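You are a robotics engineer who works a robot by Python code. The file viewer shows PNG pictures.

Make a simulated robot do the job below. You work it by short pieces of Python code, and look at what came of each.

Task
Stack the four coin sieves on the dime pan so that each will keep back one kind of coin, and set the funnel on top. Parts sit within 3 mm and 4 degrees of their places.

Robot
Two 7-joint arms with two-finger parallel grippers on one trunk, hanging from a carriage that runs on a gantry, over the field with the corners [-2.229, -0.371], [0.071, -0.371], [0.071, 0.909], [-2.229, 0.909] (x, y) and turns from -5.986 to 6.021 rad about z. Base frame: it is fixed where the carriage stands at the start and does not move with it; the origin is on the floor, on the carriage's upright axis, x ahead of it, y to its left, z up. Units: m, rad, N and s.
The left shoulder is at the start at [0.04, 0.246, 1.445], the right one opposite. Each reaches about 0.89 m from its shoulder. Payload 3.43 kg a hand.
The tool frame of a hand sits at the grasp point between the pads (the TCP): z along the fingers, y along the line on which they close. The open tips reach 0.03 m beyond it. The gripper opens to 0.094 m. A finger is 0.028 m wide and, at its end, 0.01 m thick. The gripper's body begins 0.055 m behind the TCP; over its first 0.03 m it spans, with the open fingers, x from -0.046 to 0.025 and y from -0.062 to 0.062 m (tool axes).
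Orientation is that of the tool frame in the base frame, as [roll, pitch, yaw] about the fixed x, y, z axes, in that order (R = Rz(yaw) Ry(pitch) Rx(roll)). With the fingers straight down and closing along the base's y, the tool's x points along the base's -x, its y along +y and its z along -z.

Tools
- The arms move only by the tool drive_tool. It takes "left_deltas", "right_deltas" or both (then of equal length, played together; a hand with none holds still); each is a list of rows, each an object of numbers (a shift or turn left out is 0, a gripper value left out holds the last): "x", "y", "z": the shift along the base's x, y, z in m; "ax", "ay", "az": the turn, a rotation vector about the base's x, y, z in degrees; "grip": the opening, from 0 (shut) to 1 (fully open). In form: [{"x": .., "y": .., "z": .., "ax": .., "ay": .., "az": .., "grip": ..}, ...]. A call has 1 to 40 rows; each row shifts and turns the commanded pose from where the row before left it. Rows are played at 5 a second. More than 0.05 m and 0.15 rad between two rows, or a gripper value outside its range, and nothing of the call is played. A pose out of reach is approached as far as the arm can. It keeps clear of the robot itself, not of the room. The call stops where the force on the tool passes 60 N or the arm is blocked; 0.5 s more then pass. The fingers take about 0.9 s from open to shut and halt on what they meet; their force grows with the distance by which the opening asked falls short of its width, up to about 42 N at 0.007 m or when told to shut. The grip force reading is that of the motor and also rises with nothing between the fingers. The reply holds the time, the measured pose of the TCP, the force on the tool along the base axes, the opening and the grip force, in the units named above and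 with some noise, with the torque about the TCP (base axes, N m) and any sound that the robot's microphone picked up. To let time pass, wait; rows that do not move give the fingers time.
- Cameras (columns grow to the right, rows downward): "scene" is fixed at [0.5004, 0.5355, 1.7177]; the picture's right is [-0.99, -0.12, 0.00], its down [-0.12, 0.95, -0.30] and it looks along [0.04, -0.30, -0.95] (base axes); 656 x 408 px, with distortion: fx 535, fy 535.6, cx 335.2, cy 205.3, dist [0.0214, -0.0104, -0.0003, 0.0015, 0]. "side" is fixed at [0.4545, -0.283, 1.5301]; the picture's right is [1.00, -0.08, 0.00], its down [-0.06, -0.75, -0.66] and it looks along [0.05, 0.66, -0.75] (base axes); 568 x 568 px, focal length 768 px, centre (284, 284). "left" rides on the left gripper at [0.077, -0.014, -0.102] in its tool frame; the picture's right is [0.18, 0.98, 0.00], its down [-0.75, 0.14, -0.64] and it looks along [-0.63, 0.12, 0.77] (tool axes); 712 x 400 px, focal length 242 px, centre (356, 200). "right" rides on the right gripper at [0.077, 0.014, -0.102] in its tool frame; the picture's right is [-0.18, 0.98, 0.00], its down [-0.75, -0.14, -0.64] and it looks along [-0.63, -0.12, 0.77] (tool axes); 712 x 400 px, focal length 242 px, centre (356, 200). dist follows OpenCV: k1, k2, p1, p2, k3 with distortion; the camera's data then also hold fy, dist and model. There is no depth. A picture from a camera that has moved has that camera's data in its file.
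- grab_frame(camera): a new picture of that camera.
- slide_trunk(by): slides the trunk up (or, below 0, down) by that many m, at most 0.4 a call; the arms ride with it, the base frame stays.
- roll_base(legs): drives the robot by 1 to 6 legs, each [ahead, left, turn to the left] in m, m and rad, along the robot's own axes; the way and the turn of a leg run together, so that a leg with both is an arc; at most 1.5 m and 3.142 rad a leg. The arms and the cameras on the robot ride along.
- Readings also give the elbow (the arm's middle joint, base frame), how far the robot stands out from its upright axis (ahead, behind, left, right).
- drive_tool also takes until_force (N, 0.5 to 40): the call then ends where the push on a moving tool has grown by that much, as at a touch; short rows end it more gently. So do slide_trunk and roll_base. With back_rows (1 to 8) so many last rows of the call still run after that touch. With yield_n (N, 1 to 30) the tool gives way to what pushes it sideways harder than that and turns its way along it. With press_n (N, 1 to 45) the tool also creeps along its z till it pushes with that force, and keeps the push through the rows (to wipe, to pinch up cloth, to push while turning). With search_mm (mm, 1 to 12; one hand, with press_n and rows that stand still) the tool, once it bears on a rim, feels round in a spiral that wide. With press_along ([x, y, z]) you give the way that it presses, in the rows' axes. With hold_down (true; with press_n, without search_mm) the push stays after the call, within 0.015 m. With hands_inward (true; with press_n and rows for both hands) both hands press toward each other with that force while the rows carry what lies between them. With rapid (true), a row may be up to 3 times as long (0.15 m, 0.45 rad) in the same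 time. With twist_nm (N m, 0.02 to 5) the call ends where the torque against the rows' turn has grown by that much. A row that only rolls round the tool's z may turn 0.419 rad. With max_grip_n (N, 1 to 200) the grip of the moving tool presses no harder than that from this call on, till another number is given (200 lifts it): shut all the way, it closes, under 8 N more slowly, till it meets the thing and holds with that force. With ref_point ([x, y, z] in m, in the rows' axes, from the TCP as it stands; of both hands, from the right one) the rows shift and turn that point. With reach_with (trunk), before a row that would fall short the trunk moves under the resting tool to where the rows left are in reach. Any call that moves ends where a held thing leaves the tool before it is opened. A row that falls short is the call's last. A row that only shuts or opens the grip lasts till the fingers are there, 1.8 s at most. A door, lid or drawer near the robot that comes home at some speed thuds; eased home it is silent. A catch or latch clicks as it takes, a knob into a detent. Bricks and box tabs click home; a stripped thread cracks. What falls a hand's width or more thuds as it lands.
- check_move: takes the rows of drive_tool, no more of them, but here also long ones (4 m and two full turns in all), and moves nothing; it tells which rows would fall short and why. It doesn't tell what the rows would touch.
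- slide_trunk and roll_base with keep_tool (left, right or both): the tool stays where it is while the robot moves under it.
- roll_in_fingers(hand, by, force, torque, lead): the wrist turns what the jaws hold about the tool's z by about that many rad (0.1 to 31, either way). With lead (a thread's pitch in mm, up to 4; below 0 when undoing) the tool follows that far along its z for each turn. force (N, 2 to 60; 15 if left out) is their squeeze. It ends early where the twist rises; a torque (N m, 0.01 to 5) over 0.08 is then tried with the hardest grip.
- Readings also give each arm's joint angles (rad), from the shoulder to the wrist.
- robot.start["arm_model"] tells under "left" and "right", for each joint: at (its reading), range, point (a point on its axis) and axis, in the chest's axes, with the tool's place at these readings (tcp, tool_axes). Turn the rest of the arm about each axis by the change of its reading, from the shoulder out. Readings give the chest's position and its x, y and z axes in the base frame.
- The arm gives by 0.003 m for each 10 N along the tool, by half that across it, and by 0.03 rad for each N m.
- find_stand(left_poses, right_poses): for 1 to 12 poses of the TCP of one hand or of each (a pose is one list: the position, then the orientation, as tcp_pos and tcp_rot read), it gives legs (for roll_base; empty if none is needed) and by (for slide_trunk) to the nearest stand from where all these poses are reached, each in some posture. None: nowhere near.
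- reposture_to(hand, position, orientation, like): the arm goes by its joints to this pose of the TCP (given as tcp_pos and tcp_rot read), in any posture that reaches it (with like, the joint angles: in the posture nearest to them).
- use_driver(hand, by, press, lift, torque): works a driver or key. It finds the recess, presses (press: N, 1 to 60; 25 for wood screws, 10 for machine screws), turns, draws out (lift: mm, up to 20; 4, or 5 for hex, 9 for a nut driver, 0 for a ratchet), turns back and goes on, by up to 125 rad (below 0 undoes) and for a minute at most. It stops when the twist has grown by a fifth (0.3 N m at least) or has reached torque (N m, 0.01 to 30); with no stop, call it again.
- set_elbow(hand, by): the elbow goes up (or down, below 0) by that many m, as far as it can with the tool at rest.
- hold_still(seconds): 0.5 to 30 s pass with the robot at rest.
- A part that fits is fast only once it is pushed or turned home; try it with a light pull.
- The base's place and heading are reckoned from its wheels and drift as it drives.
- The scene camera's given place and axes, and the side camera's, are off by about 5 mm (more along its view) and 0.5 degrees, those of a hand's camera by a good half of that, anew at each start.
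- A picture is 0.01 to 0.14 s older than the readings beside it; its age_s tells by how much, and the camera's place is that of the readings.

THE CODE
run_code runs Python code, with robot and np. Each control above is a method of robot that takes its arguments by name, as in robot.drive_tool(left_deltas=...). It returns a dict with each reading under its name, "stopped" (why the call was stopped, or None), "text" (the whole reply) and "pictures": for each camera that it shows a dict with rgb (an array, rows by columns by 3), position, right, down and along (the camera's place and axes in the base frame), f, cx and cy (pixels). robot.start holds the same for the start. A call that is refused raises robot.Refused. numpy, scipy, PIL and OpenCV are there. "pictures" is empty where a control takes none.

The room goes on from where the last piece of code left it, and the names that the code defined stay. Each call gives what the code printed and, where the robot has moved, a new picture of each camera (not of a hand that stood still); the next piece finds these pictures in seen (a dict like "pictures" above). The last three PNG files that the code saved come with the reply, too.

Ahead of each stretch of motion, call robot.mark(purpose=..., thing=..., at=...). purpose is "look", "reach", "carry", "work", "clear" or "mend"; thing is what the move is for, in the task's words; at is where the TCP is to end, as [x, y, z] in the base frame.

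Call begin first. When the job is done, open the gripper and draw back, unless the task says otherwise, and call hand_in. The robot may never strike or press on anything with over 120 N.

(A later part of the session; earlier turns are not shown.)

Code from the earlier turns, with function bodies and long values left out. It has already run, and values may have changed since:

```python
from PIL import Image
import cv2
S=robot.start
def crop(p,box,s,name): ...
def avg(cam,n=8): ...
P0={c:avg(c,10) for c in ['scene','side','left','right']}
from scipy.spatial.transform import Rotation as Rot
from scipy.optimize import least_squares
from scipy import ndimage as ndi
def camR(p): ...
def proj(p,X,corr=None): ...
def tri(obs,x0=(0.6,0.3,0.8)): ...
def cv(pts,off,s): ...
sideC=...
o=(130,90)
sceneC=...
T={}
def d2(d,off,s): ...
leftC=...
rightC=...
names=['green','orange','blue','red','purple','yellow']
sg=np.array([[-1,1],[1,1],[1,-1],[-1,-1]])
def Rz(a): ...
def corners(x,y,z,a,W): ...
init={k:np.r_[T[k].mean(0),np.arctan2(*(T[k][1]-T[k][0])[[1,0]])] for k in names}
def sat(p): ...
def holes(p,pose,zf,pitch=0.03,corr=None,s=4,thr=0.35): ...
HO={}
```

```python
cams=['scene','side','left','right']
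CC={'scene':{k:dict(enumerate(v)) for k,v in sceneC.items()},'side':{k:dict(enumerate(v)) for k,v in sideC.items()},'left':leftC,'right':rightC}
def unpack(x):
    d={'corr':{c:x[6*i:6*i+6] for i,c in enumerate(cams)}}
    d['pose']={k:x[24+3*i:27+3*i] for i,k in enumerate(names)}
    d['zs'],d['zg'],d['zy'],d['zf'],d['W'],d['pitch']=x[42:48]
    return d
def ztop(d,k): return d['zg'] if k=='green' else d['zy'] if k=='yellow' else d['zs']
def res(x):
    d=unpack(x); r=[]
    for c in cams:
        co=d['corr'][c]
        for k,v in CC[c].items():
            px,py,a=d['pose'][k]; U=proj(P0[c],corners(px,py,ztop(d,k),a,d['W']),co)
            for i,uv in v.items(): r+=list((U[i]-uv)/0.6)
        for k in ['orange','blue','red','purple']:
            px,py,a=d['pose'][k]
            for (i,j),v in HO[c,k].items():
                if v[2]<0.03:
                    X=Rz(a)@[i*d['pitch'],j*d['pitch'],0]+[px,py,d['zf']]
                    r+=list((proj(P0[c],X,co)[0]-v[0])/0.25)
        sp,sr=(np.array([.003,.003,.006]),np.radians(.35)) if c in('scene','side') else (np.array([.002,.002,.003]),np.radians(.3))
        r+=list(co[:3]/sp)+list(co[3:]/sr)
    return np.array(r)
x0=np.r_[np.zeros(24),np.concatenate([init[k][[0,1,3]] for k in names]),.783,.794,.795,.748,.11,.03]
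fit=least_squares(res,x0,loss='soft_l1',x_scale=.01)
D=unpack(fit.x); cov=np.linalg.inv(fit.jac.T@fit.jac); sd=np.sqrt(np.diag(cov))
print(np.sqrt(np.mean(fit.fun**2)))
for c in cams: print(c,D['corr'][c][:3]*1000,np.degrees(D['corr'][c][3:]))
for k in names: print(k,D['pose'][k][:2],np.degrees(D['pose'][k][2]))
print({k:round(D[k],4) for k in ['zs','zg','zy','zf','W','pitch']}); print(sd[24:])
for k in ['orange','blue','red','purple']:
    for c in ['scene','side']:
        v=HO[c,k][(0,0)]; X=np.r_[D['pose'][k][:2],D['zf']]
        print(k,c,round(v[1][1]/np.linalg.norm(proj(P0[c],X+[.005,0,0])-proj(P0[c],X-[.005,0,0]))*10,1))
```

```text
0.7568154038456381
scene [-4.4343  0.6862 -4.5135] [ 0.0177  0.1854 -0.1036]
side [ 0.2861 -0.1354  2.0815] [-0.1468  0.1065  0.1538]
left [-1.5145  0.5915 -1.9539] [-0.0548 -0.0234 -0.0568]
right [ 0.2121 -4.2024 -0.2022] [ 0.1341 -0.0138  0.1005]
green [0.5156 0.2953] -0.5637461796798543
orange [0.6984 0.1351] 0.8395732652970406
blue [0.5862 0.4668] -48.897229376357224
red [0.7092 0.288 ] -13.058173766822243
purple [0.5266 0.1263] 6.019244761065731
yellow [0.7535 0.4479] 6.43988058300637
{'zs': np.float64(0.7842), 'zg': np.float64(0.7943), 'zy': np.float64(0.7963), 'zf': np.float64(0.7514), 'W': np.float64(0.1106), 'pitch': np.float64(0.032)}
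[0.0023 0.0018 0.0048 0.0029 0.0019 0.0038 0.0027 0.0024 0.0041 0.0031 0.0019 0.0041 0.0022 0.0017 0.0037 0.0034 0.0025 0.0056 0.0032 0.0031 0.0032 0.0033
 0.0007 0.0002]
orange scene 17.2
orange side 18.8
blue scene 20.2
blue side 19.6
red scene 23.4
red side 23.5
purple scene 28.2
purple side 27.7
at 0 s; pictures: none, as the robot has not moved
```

```python
def Rtool(psi): return Rz(psi)@np.diag([-1.,1,-1])
def rpy(R): return Rot.from_matrix(R).as_euler('xyz')
def wallpose(k,psi,side,z):
    x,y,_=D['pose'][k]; return np.r_[np.r_[x,y,z]+Rz(psi)@[0,side*0.054,0],rpy(Rtool(psi))]
A={k:D['pose'][k][2] for k in names}
poses=[wallpose('orange',A['orange'],1,.796),wallpose('blue',A['blue']+np.pi/2,1,.796),wallpose('red',A['red'],1,.796),wallpose('purple',A['purple'],1,.796),
 wallpose('yellow',A['yellow'],1,.82),wallpose('yellow',A['yellow'],-1,.82),wallpose('green',0,1,.83),wallpose('green',0,1,.97)]
print(np.array(poses))
r=robot.find_stand(left_poses=[p.tolist() for p in poses]); print(r['text'] if r else r)
AM=S['arm_model']['left']
def fk(q,full=False):
    pts=np.array(AM['point'],float); ax=np.array(AM['axis'],float); tcp=np.array(AM['tcp']); R=np.array(AM['tool_axes']).T
    for i in range(7):
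        Q=Rot.from_rotvec(ax[i]/np.linalg.norm(ax[i])*(q[i]-AM['at'][i])).as_matrix(); p=pts[i].copy()
        pts[i+1:]=(pts[i+1:]-p)@Q.T+p; ax[i+1:]=ax[i+1:]@Q.T; tcp=Q@(tcp-p)+p; R=Q@R
    return (tcp,R,pts) if full else (tcp,R)
lo,hi=np.array(AM['range']).T
def ik(p,R,chest,th,q0):
    pl=Rz(-th)@(p-chest); Rl=Rz(-th)@R
    def f(q):
        t,Q=fk(q); return np.r_[(t-pl)*100,Rot.from_matrix(Q@Rl.T).as_rotvec()*20,(q-q0)*0.02]
    s=least_squares(f,np.clip(q0,lo+.02,hi-.02),bounds=(lo+.01,hi-.01)); return s.x,np.linalg.norm(s.fun[:3])*10,np.degrees(np.linalg.norm(s.fun[3:6])/20)
q0=np.array(AM['at'])
for chest,th in [((.07,0,1.246),0),((.07,0.05,1.246),-.3),((.03,0.08,1.27),-.5),((.05,0.1,1.3),-.6)]:
    print(chest,th)
    for p in poses:
        q,e,er=ik(p[:3],Rot.from_euler('xyz',p[3:]).as_matrix(),np.array(chest),th,q0); print('  ',q.round(2),round(e,1),round(er,1))
```

```text
[[ 0.6976  0.1891  0.796   3.1416  0.     -3.1269]
 [ 0.5507  0.5075  0.796  -3.1416  0.     -2.4242]
 [ 0.7214  0.3406  0.796   3.1416  0.      2.9137]
 [ 0.521   0.18    0.796  -3.1416  0.     -3.0365]
 [ 0.7474  0.5016  0.82   -3.1416  0.     -3.0292]
 [ 0.7595  0.3943  0.82   -3.1416  0.     -3.0292]
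 [ 0.5156  0.3493  0.83    3.1416  0.      3.1416]
 [ 0.5156  0.3493  0.97    3.1416  0.      3.1416]]
legs: [[0.0713, 0.075, 0.0], [0.0, 0.0, -0.524]]
by: -0.3
(0.07, 0, 1.246) 0
   [ 0.65 -0.07 -0.12  0.98  0.27 -1.63 -0.11] 0.0 0.0
   [ 0.32  0.22  0.39  1.39  0.36 -1.78 -0.08] 0.0 0.0
   [ 0.77  0.1   0.1   0.78  0.1  -1.55 -0.47] 0.0 0.0
   [ 0.1   0.04 -0.24  1.77  0.2  -1.87  0.14] 0.0 0.0
   [ 1.11  0.35  0.16  0.18 -0.   -1.26 -0.27] 13.1 3.3
   [ 1.13  0.2   0.1   0.18 -0.   -1.31 -0.11] 2.2 0.6
   [ 0.11  0.06  0.21  1.83  0.09 -1.96 -0.3 ] 0.0 0.0
   [ 0.13  0.03  0.25  2.13 -0.   -2.   -0.25] 31.4 15.5
(0.07, 0.05, 1.246) -0.3
   [ 0.41  0.08  0.04  1.34  0.3  -1.77 -0.04] 0.0 0.0
   [ 0.04  0.19  0.71  1.69  0.41 -1.86 -0.1 ] 0.0 0.0
   [ 0.44  0.2   0.35  1.25  0.13 -1.73 -0.45] 0.0 0.0
   [-0.09  0.08 -0.07  1.97  0.24 -1.88  0.25] 0.0 0.0
   [ 0.61  0.43  0.52  0.92  0.16 -1.65 -0.4 ] 0.0 0.0
   [ 0.59  0.3   0.37  1.05  0.22 -1.7  -0.27] 0.0 0.0
   [-0.11  0.01  0.45  2.07  0.15 -1.98 -0.29] 0.0 0.0
   [-0.09 -0.05  0.52  2.39 -0.   -2.   -0.22] 33.3 16.5
(0.03, 0.08, 1.27) -0.5
   [ 0.39  0.14  0.22  1.29  0.34 -1.7  -0.08] 0.0 0.0
   [ 0.    0.17  0.9   1.64  0.47 -1.8  -0.15] 0.0 0.0
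   [ 0.39  0.26  0.53  1.2   0.16 -1.67 -0.47] 0.0 0.0
   [-0.12  0.07  0.09  1.92  0.34 -1.82  0.19] 0.0 0.0
   [ 0.52  0.52  0.71  0.87  0.17 -1.59 -0.41] 0.0 0.0
   [ 0.52  0.39  0.55  1.    0.24 -1.64 -0.29] 0.0 0.0
   [-0.15 -0.01  0.61  2.03  0.22 -1.91 -0.32] 0.0 0.0
   [-0.09 -0.08  0.71  2.35 -0.   -2.   -0.21] 27.2 13.6
(0.05, 0.1, 1.3) -0.6
   [ 0.26  0.12  0.3   1.37  0.38 -1.67 -0.09] 0.0 0.0
   [-0.05  0.07  1.05  1.68  0.49 -1.73 -0.22] 0.0 0.0
   [ 0.26  0.22  0.65  1.31  0.18 -1.65 -0.49] 0.0 0.0
   [-0.23  0.04  0.12  1.94  0.42 -1.73  0.18] 0.0 0.0
   [ 0.34  0.46  0.89  1.03  0.19 -1.6  -0.45] 0.0 0.0
   [ 0.36  0.35  0.69  1.14  0.27 -1.64 -0.32] 0.0 0.0
   [-0.24 -0.12  0.7   2.07  0.26 -1.82 -0.36] 0.0 0.0
   [-0.16 -0.18  0.82  2.4  -0.   -2.   -0.23] 19.0 9.4
at 0 s; pictures: scene, side
```

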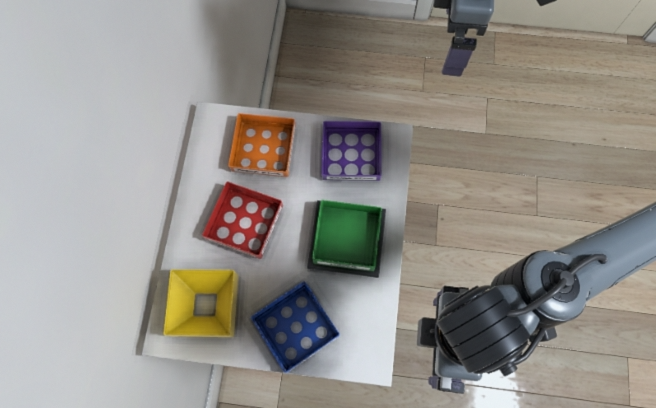

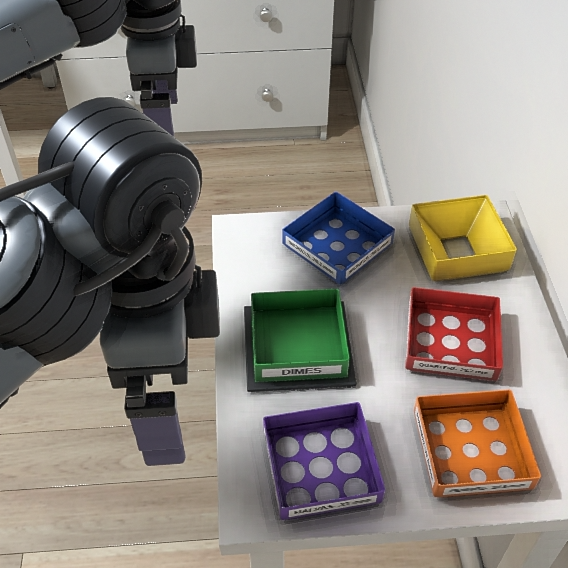

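```python
def draw(p,lines,box,s,name,corr=None):
    im=np.array(Image.fromarray(p['rgb']).crop(box).resize((int((box[2]-box[0])*s),int((box[3]-box[1])*s)),Image.LANCZOS))
    for X,col in lines:
        U=(proj(p,X,corr)-box[:2])*s-0.5
        cv2.polylines(im,[np.round(U*16).astype(np.int32)],True,col,1,cv2.LINE_AA,4)
    Image.fromarray(im).save(name)
x,y,a=D['pose']['yellow']
L=[(corners(x,y,D['zy'],a,.110),(255,0,0)),(corners(x,y,D['zy']-.006,a,.106),(0,0,255)),(corners(x,y,.758,a,.110),(255,0,255)),(corners(x,y,.758,a,.038),(0,255,0))]
draw(P0['side'],L,(400,185,530,295),11,'a.png',D['corr']['side'])
draw(P0['scene'],L,(155,260,245,345),12,'b.png',D['corr']['scene'])
x,y,a=D['pose']['blue']
L=[(corners(x,y,D['zs'],a,.110),(255,0,0)),(corners(x,y,.758,a,.110),(255,0,255)),(corners(x,y,.75,a,.104),(0,255,0))]
draw(P0['right'],L,(550,85,680,195),11,'c.png',D['corr']['right'])
```

```text
at 0 s; pictures: a.png, b.png, c.png
```

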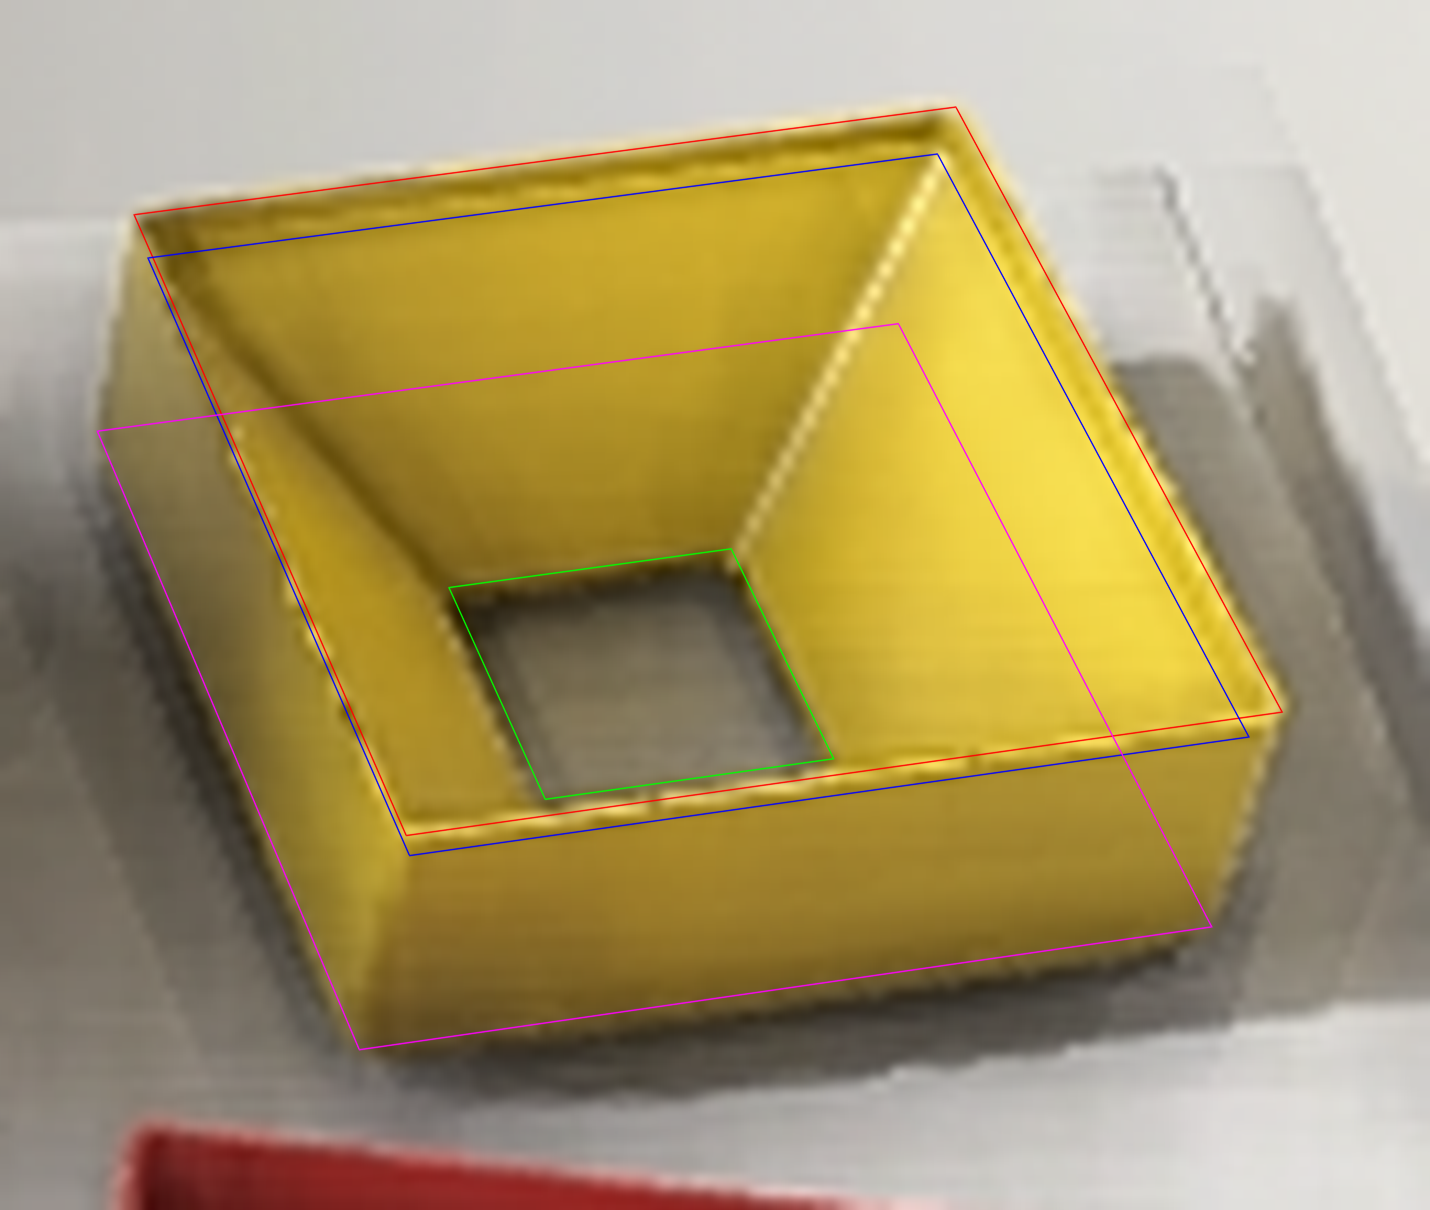

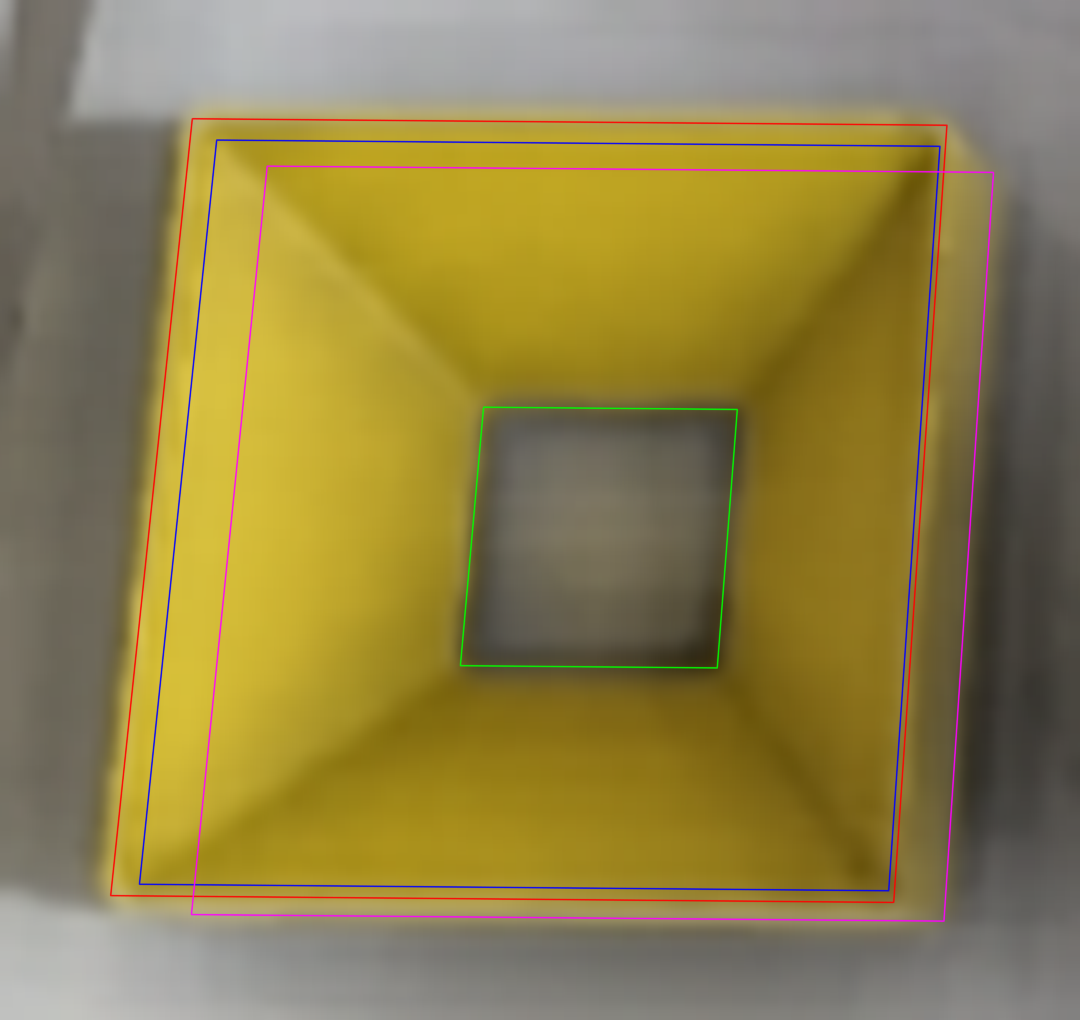

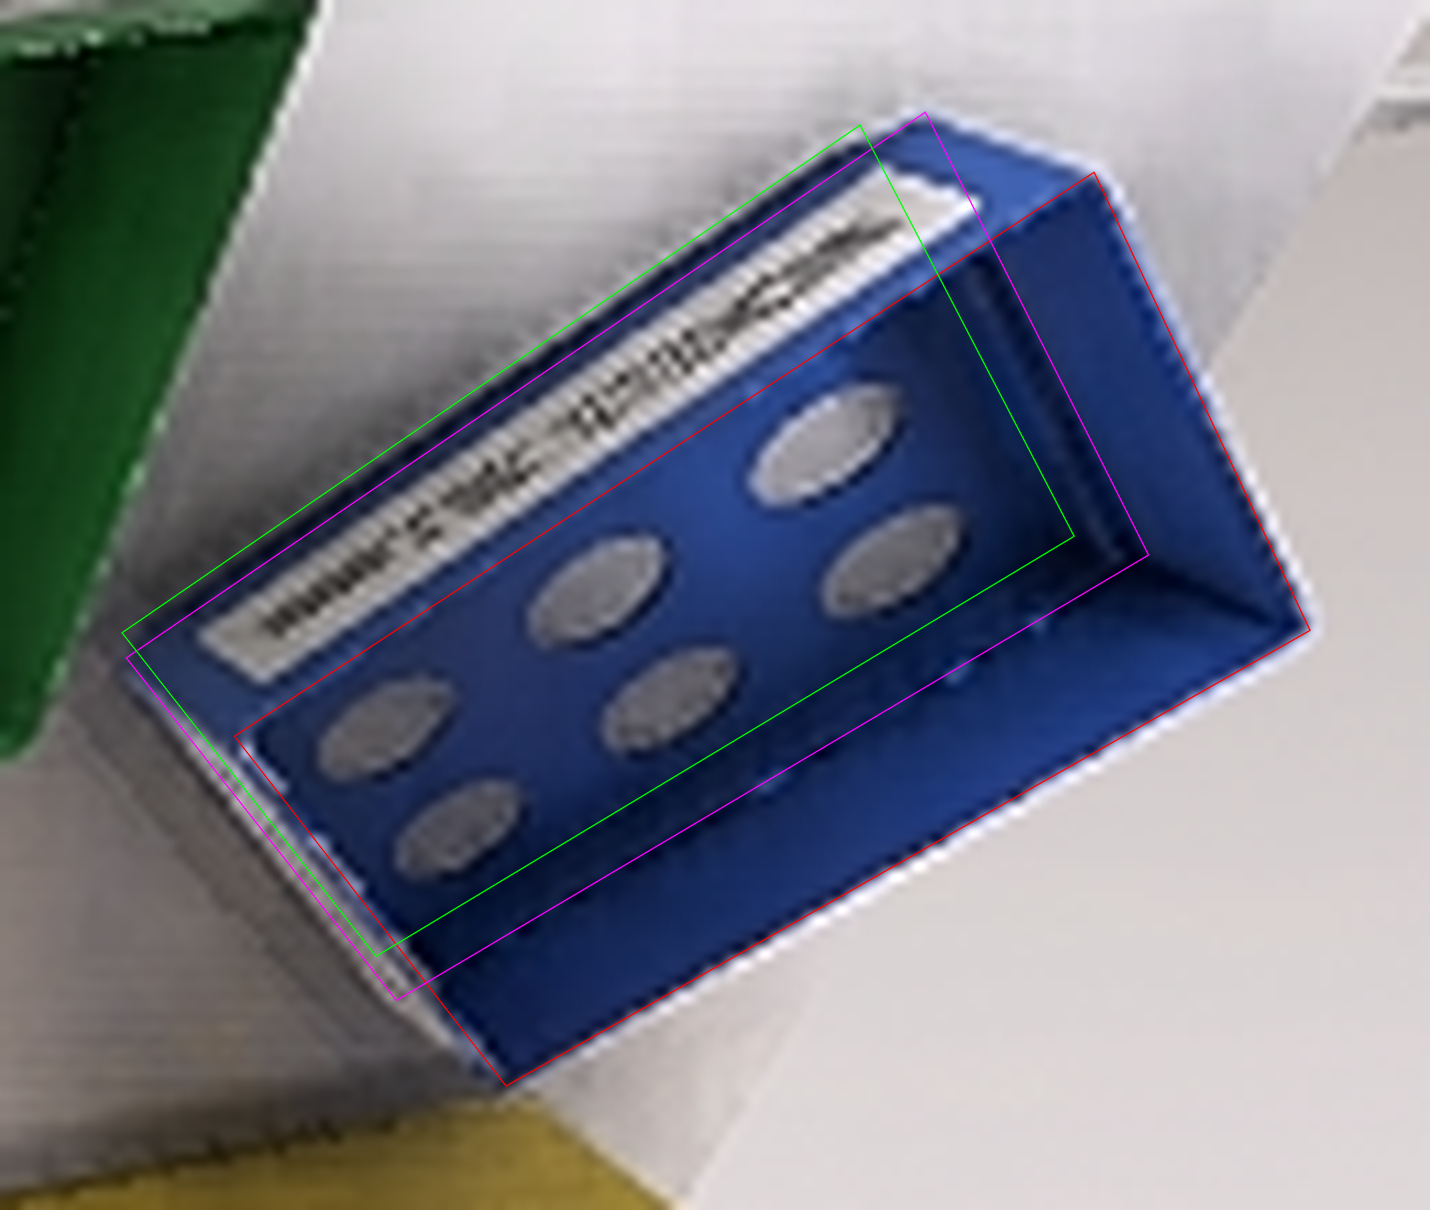

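```python
import time
def ikbest(p,R,chest,th):
    best=None
    for qs in [q0,np.array([.2,.6,-.6,1.6,-.3,-1.6,.3]),np.array([.3,1.0,-1.0,1.8,-.5,-1.3,.3])]:
        q,e,er=ik(p,R,np.array(chest),th,qs)
        m=np.min(np.r_[q-lo,hi-q])
        sc=(e+er>0.3, e+er if e+er>0.3 else -m)
        if best is None or sc<best[0]: best=(sc,q,e,er,m)
    return best[1:]
tests={'orange':((.698,.189,.796),0),'red':((.721,.341,.796),-.23),'blue':((.551,.507,.796),.72),'purple':((.521,.18,.796),.1),'fun':((.7535,.448,.781),.11),'funlip':((.7535,.448,.822),.11),
'st.83':((.5156,.349,.83),0),'st.93':((.5156,.349,.935),0),'st.95':((.5156,.295,.95),0),'st1.0':((.5156,.295,1.0),0)}
t0=time.time()
for chest,th in [((.07,0.075,1.33),-.524),((.07,0.1,1.36),-.7)]:
    print(chest,th)
    for k,(p,ps) in tests.items():
        q,e,er,m=ikbest(np.array(p),Rtool(ps),chest,th); print('  ',k,q.round(2),round(e,1),round(er,1),round(m,2))
print(time.time()-t0)
crop(P0['right'],(170,120,580,290),3.6,'a.png')
crop(P0['side'],(100,370,220,480),9,'b.png')
crop(P0['scene'],(425,0,505,85),11,'c.png')
```

```text
(0.07, 0.075, 1.33) -0.524
   orange [ 0.25  0.08  0.28  1.32  0.37 -1.59 -0.14] 0.0 0.0 0.42
   red [ 0.26  0.23  0.7   1.21 -0.43 -1.56 -0.01] 0.0 0.0 0.45
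   blue [ 0.01  0.02  1.16  1.62 -0.01 -1.64  0.09] 0.0 0.0 0.37
   purple [-0.25  0.01  0.09  1.88  0.45 -1.64  0.09] 0.0 0.0 0.37
   fun [ 0.35  0.48  0.75  0.82 -0.42 -1.38  0.19] 0.0 0.0 0.62
   funlip [ 0.35  0.42  0.82  1.01 -0.34 -1.54  0.08] 0.0 0.0 0.47
   st.83 [ 0.19  1.5  -0.99  1.96 -0.84 -0.35  2.4 ] 0.0 0.0 0.55
   st.93 [-0.16 -0.16  0.79  2.25 -0.   -2.   -0.27] 2.9 1.4 0.01
   st.95 [-0.21 -0.15  0.6   2.31 -0.   -2.   -0.09] 6.2 3.1 0.01
   st1.0 [-0.23 -0.16  0.6   2.43 -0.   -2.   -0.09] 18.5 9.2 0.01
(0.07, 0.1, 1.36) -0.7
   orange [ 0.14  0.1   0.56  1.36 -0.28 -1.53  0.4 ] 0.0 0.0 0.48
   red [ 0.14  0.23  0.9   1.24 -0.48 -1.5   0.03] 0.0 0.0 0.51
   blue [ 0.   -0.02  1.31  1.58  0.44 -1.56 -0.33] 0.0 0.0 0.39
   purple [-0.3  -0.1   0.25  1.86  0.55 -1.54 -0.02] 0.0 0.0 0.3
   fun [ 0.18  0.48  0.98  0.86 -0.46 -1.33  0.21] 0.0 0.0 0.67
   funlip [ 0.19  0.41  1.05  1.06 -0.36 -1.5   0.08] 0.0 0.0 0.51
   st.83 [ 0.12  1.57 -1.19  1.97 -0.53 -0.35  2.47] 0.0 0.0 0.53
   st.93 [ 0.37  1.84 -1.28  2.24 -0.68 -0.27  2.58] 0.0 0.0 0.28
   st.95 [-0.33 -0.16  0.67  2.31  0.22 -1.97 -0.19] 0.0 0.0 0.04
   st1.0 [-0.25 -0.26  0.79  2.44 -0.   -2.   -0.13] 9.4 4.7 0.01
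4.836747407913208
at 0 s; pictures: a.png, b.png, c.png
```

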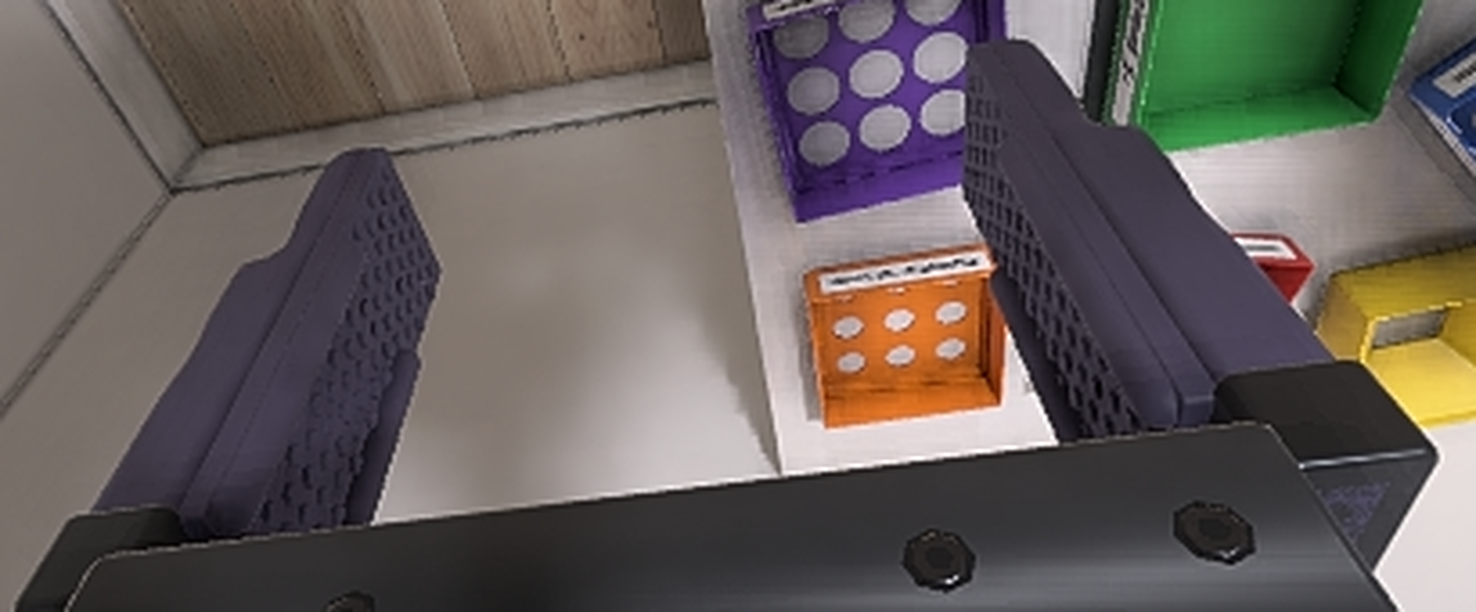

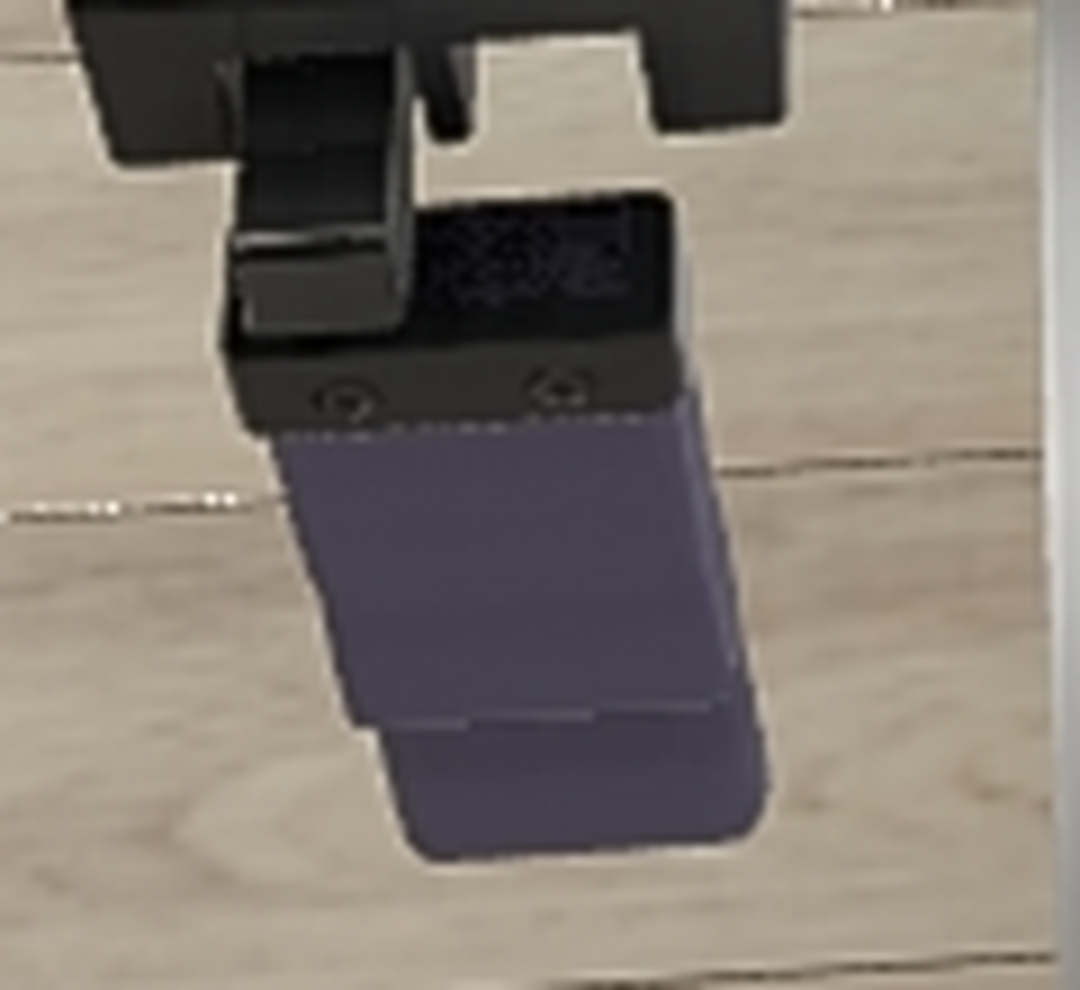

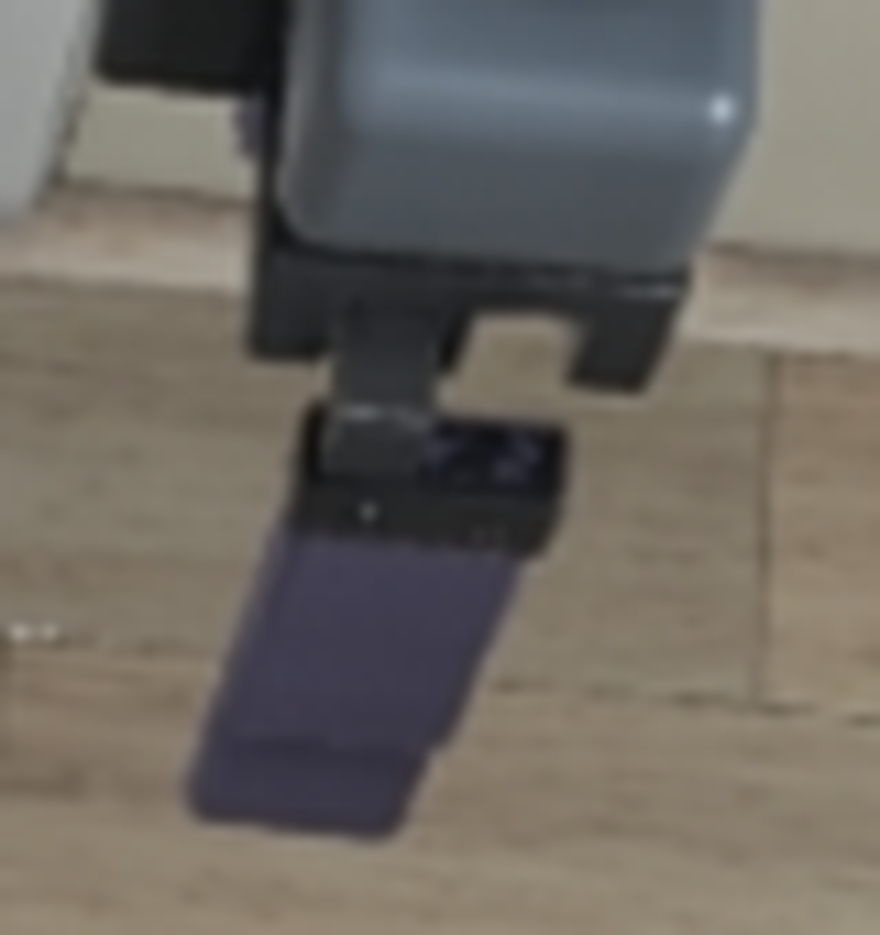

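```python
qn=np.array([0,0.1,.9,1.6,0,-1.6,0])
for chest,th in [((.065,0.12,1.39),-.87),((.065,0.16,1.39),-.87),((.065,0.16,1.41),-.87),((.065,0.12,1.39),-.75),((.065,0.2,1.40),-.95)]:
    print(chest,th,'shoulder',np.array(chest)+Rz(th)@[.04,.246,0],'L',np.array(chest)[:2]+(Rz(th)@[.369,.475,0])[:2],'R',np.array(chest)[:2]+(Rz(th)@[.389,.0456,0])[:2])
    for k,(p,ps) in tests.items():
        q,e,er=ik(np.array(p),Rtool(ps),np.array(chest),th,qn); print('  ',k,q.round(2),round(e,1),round(er,1),round(np.min(np.r_[q-lo,hi-q]),2))
```

```text
(0.065, 0.12, 1.39) -0.87 shoulder [0.2788 0.2481 1.39  ] L [0.666  0.1443] R [ 0.3507 -0.1479]
   orange [ 0.09  0.07  0.72  1.35  0.05 -1.46  0.09] 0.0 0.0 0.47
   red [ 0.07  0.19  1.08  1.23 -0.2  -1.44 -0.25] 0.0 0.0 0.57
   blue [ 0.   -0.04  1.63  1.52  0.02 -1.48 -0.06] 0.0 0.0 0.36
   purple [-0.32 -0.23  0.54  1.83  0.17 -1.44  0.22] 0.0 0.0 0.17
   fun [ 0.12  0.44  1.23  0.84 -0.12 -1.29 -0.16] 0.0 0.0 0.71
   funlip [ 0.11  0.39  1.25  1.04 -0.12 -1.44 -0.18] 0.0 0.0 0.57
   st.83 [-0.11 -0.38  1.29  1.93 -0.14 -1.53 -0.3 ] 0.0 0.0 0.02
   st.93 [-0.14 -0.37  1.23  2.21  0.03 -1.82 -0.42] 0.0 0.0 0.03
   st.95 [-0.23 -0.37  1.01  2.29  0.02 -1.85 -0.2 ] 0.0 0.0 0.03
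   st1.0 [-0.2  -0.34  1.03  2.4  -0.   -2.   -0.19] 1.0 0.5 0.01
(0.065, 0.16, 1.39) -0.87 shoulder [0.2788 0.2881 1.39  ] L [0.666  0.1843] R [ 0.3507 -0.1079]
   orange [ 0.11  0.07  0.63  1.32  0.09 -1.46  0.15] 0.0 0.0 0.47
   red [ 0.08  0.16  0.99  1.26 -0.16 -1.44 -0.2 ] 0.0 0.0 0.56
   blue [ 0.   -0.11  1.54  1.59  0.07 -1.48 -0.01] 0.0 0.0 0.29
   purple [-0.31 -0.17  0.39  1.8   0.23 -1.45  0.31] 0.0 0.0 0.23
   fun [ 0.13  0.37  1.16  0.93 -0.09 -1.33 -0.12] 0.0 0.0 0.68
   funlip [ 0.12  0.33  1.18  1.11 -0.09 -1.46 -0.14] 0.0 0.0 0.55
   st.83 [-0.2  -0.39  1.09  1.96 -0.05 -1.52 -0.21] 0.0 0.0 0.01
   st.93 [-0.21 -0.38  1.07  2.24  0.02 -1.81 -0.26] 0.0 0.0 0.02
   st.95 [-0.29 -0.35  0.85  2.3  -0.01 -1.85 -0.03] 0.0 0.0 0.05
   st1.0 [-0.26 -0.32  0.86  2.41 -0.   -2.   -0.03] 0.6 0.3 0.01
(0.065, 0.16, 1.41) -0.87 shoulder [0.2788 0.2881 1.41  ] L [0.666  0.1843] R [ 0.3507 -0.1079]
   orange [ 0.13  0.07  0.63  1.25  0.1  -1.4   0.14] 0.0 0.0 0.48
   red [ 0.08  0.18  0.98  1.19 -0.16 -1.38 -0.19] 0.0 0.0 0.58
   blue [ 0.   -0.1   1.55  1.53  0.04 -1.42  0.01] 0.0 0.0 0.3
   purple [-0.29 -0.18  0.41  1.73  0.25 -1.39  0.27] 0.0 0.0 0.22
   fun [ 0.14  0.4   1.15  0.83 -0.09 -1.25 -0.11] 0.0 0.0 0.76
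   funlip [ 0.13  0.35  1.17  1.03 -0.09 -1.4  -0.13] 0.0 0.0 0.61
   st.83 [-0.2  -0.38  1.1   1.89 -0.11 -1.47 -0.16] 0.0 0.0 0.02
   st.93 [-0.21 -0.39  1.07  2.19  0.02 -1.75 -0.26] 0.0 0.0 0.01
   st.95 [-0.3  -0.36  0.85  2.25 -0.01 -1.79 -0.02] 0.0 0.0 0.04
   st1.0 [-0.28 -0.33  0.85  2.37  0.   -1.94 -0.03] 0.0 0.0 0.07
(0.065, 0.12, 1.39) -0.75 shoulder [0.262  0.2727 1.39  ] L [0.6588 0.216 ] R [ 0.3807 -0.1118]
   orange [ 0.15  0.08  0.55  1.27  0.07 -1.45  0.12] 0.0 0.0 0.49
   red [ 0.13  0.21  0.89  1.18 -0.17 -1.42 -0.21] 0.0 0.0 0.58
   blue [-0.   -0.05  1.42  1.53  0.05 -1.48 -0.01] 0.0 0.0 0.35
   purple [-0.3  -0.14  0.36  1.78  0.19 -1.45  0.28] 0.0 0.0 0.26
   fun [ 0.22  0.43  1.03  0.8  -0.09 -1.28 -0.14] 0.0 0.0 0.73
   funlip [ 0.19  0.38  1.06  1.   -0.1  -1.43 -0.14] 0.0 0.0 0.58
   st.83 [-0.19 -0.32  1.04  1.91 -0.12 -1.54 -0.2 ] 0.0 0.0 0.08
   st.93 [-0.18 -0.32  1.02  2.2  -0.03 -1.83 -0.28] 0.0 0.0 0.08
   st.95 [-0.26 -0.3   0.82  2.26 -0.04 -1.87 -0.07] 0.0 0.0 0.1
   st1.0 [-0.24 -0.26  0.81  2.37 -0.   -2.   -0.09] 1.9 0.9 0.01
(0.065, 0.2, 1.4) -0.95 shoulder [0.2884 0.3106 1.4   ] L [0.666  0.1761] R [ 0.3284 -0.0899]
   orange [ 0.11  0.06  0.65  1.3   0.12 -1.43  0.17] 0.0 0.0 0.47
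   red [ 0.06  0.14  1.02  1.27 -0.14 -1.42 -0.17] 0.0 0.0 0.54
   blue [ 0.01 -0.17  1.59  1.62  0.07 -1.45  0.01] 0.0 0.0 0.23
   purple [-0.29 -0.17  0.39  1.76  0.29 -1.42  0.34] 0.0 0.0 0.23
   fun [ 0.1   0.33  1.21  0.98 -0.08 -1.32 -0.09] 0.0 0.0 0.69
   funlip [ 0.09  0.29  1.23  1.15 -0.07 -1.45 -0.11] 0.0 0.0 0.55
   st.83 [-0.2  -0.39  0.96  1.93  0.63 -1.48 -0.69] 0.0 0.0 0.01
   st.93 [-0.29 -0.39  0.97  2.25  0.17 -1.77 -0.24] 0.0 0.0 0.01
   st.95 [-0.33 -0.37  0.82  2.29  0.01 -1.81  0.07] 0.0 0.0 0.03
   st1.0 [-0.3  -0.34  0.82  2.41  0.01 -1.96  0.07] 0.0 0.0 0.04
at 0 s; pictures: none, as the robot has not moved
```

```python
robot.mark(purpose="reach",thing="pennies sieve (orange)",at=[0.698,0.189,0.796])
r=robot.roll_base(legs=[[0.0169,0.1387,-0.75]]); print(r['text'])
if r['stopped'] is None:
    r=robot.slide_trunk(by=-0.05); print(r['text'])
```

```text
time_s: 2.5
left_tcp_pos: [0.6577, 0.2221, 0.9901]
left_tcp_rot: [-3.141, 0.001, 2.399]
left_contact_force: [-1.0, -0.4, -0.8]
left_wrist_torque: [-0.02, 0.04, 0.04]
left_finger_gap: 0.0941
left_finger_force: 0.1
left_joint angles: [0.024, 0.04, 0.581, 1.813, 0.07, -1.857, -0.649]
left_elbow: [0.3078, 0.2773, 1.1092]
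right_tcp_pos: [0.3818, -0.1093, 1.0613]
right_tcp_rot: [3.141, 0.003, 2.399]
right_contact_force: [0.6, -0.1, 0.3]
right_wrist_torque: [0.01, -0.02, -0.05]
right_finger_gap: 0.0941
right_finger_force: 0.1
right_joint angles: [0.206, -0.145, -0.703, 1.761, 0.059, -2.011, 0.663]
right_elbow: [0.0404, -0.0986, 1.1278]
trunk travel left (down, up): [-0.678, 0.103]
robot x, y, heading: [0.0668, 0.1216, -0.743]
stands out: [0.443, 0.094, 0.538, 0.311]
chest position: [0.064, 0.1203, 1.4447]
chest axes: [[0.7359, -0.6771, -0.0002], [0.6771, 0.7359, -0.0001], [0.0002, 0.0, 1.0]]
time_s: 3.7
left_tcp_pos: [0.6591, 0.2213, 0.9407]
left_tcp_rot: [-3.141, 0.001, 2.399]
left_contact_force: [0.4, 0.3, -0.6]
left_wrist_torque: [0.01, 0.03, -0.03]
left_finger_gap: 0.0941
left_finger_force: 0.1
left_joint angles: [0.024, 0.038, 0.581, 1.81, 0.068, -1.854, -0.649]
left_elbow: [0.3058, 0.2748, 1.0603]
right_tcp_pos: [0.3822, -0.1097, 1.0111]
right_tcp_rot: [3.141, 0.004, 2.397]
right_contact_force: [0.0, 0.8, -0.5]
right_wrist_torque: [0.01, 0.01, 0.0]
right_finger_gap: 0.0941
right_finger_force: 0.1
right_joint angles: [0.206, -0.145, -0.703, 1.758, 0.058, -2.007, 0.663]
right_elbow: [0.0406, -0.0998, 1.0742]
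trunk travel left (down, up): [-0.628, 0.153]
robot x, y, heading: [0.0669, 0.1218, -0.743]
stands out: [0.443, 0.094, 0.538, 0.311]
chest position: [0.0643, 0.1209, 1.3976]
chest axes: [[0.7356, -0.6774, 0.0], [0.6774, 0.7356, 0.0], [0.0, 0.0, 1.0]]
at 4 s; pictures: scene, right, left, side
```

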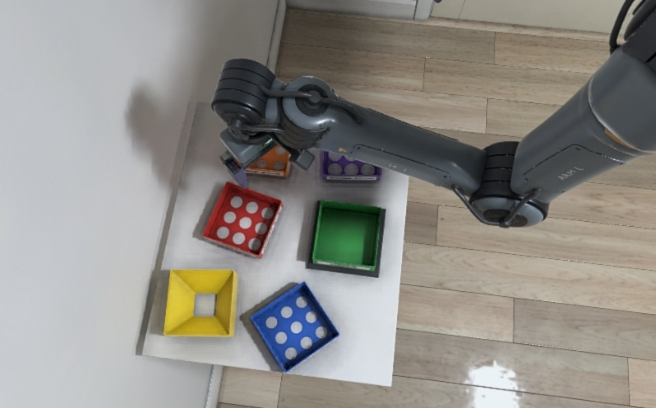

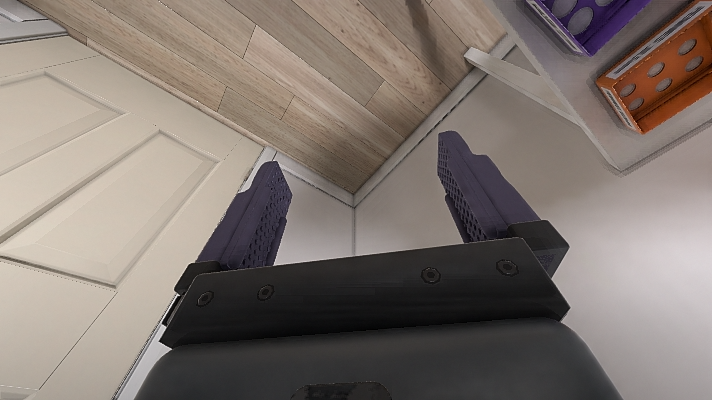

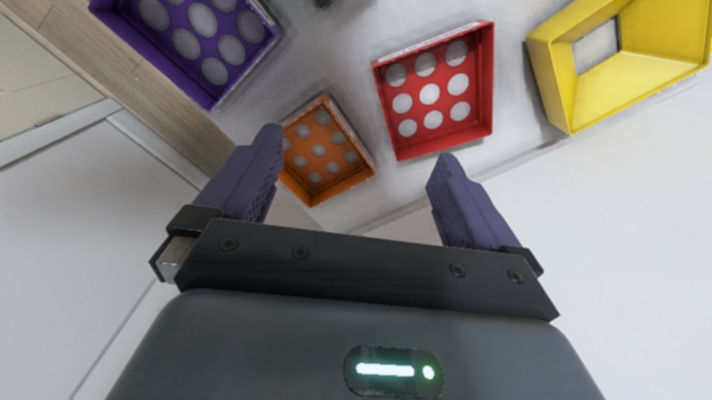

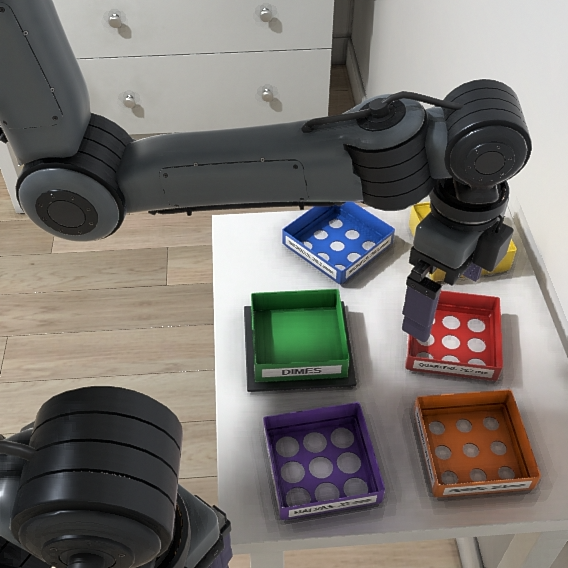

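```python
def snap(cams_=('left',),n=8):
    out={}; pos=[];Rs=[]
    for cam in cams_:
        fr=[robot.grab_frame(camera=cam) for _ in range(n)]
        ps=[f['pictures'][cam] for f in fr]
        p=dict(ps[-1]); p['rgbf']=np.mean([q['rgb'].astype(np.float32) for q in ps],0); p['rgb']=p['rgbf'].round().astype(np.uint8)
        for k in ['position','right','down','along']: p[k]=np.mean([q[k] for q in ps],0)
        p['cam']=cam; out[cam]=p
        for f in fr:
            if 'left_tcp_pos' in f: pos.append(f['left_tcp_pos']); Rs.append(f['left_tcp_rot'])
    if pos:
        out['tcp']=np.mean(pos,0); out['R']=Rot.from_euler('xyz',Rs).mean().as_matrix(); out['sd']=np.std(pos,0)
    return out
f=robot.grab_frame(camera='left'); print(f.keys()); 
V1=snap(('left','right','side'),10); print({k:v for k,v in V1.items() if k in('tcp','R','sd')})
print(np.std([robot.grab_frame(camera='left')['pictures']['left']['position'] for _ in range(10)],0))
L=[(corners(*D['pose'][k][:2],ztop(D,k),D['pose'][k][2],.110),(0,255,255)) for k in names]
draw(V1['left'],L,(70,0,420,230),4,'a.png',D['corr']['left'])
draw(V1['left'],L,(360,0,712,230),4,'b.png',D['corr']['left'])
```

```text
dict_keys(['stopped', 'text', 'taken', 'pictures'])
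{}
[0. 0. 0.]
at 4 s; pictures: a.png, b.png
```

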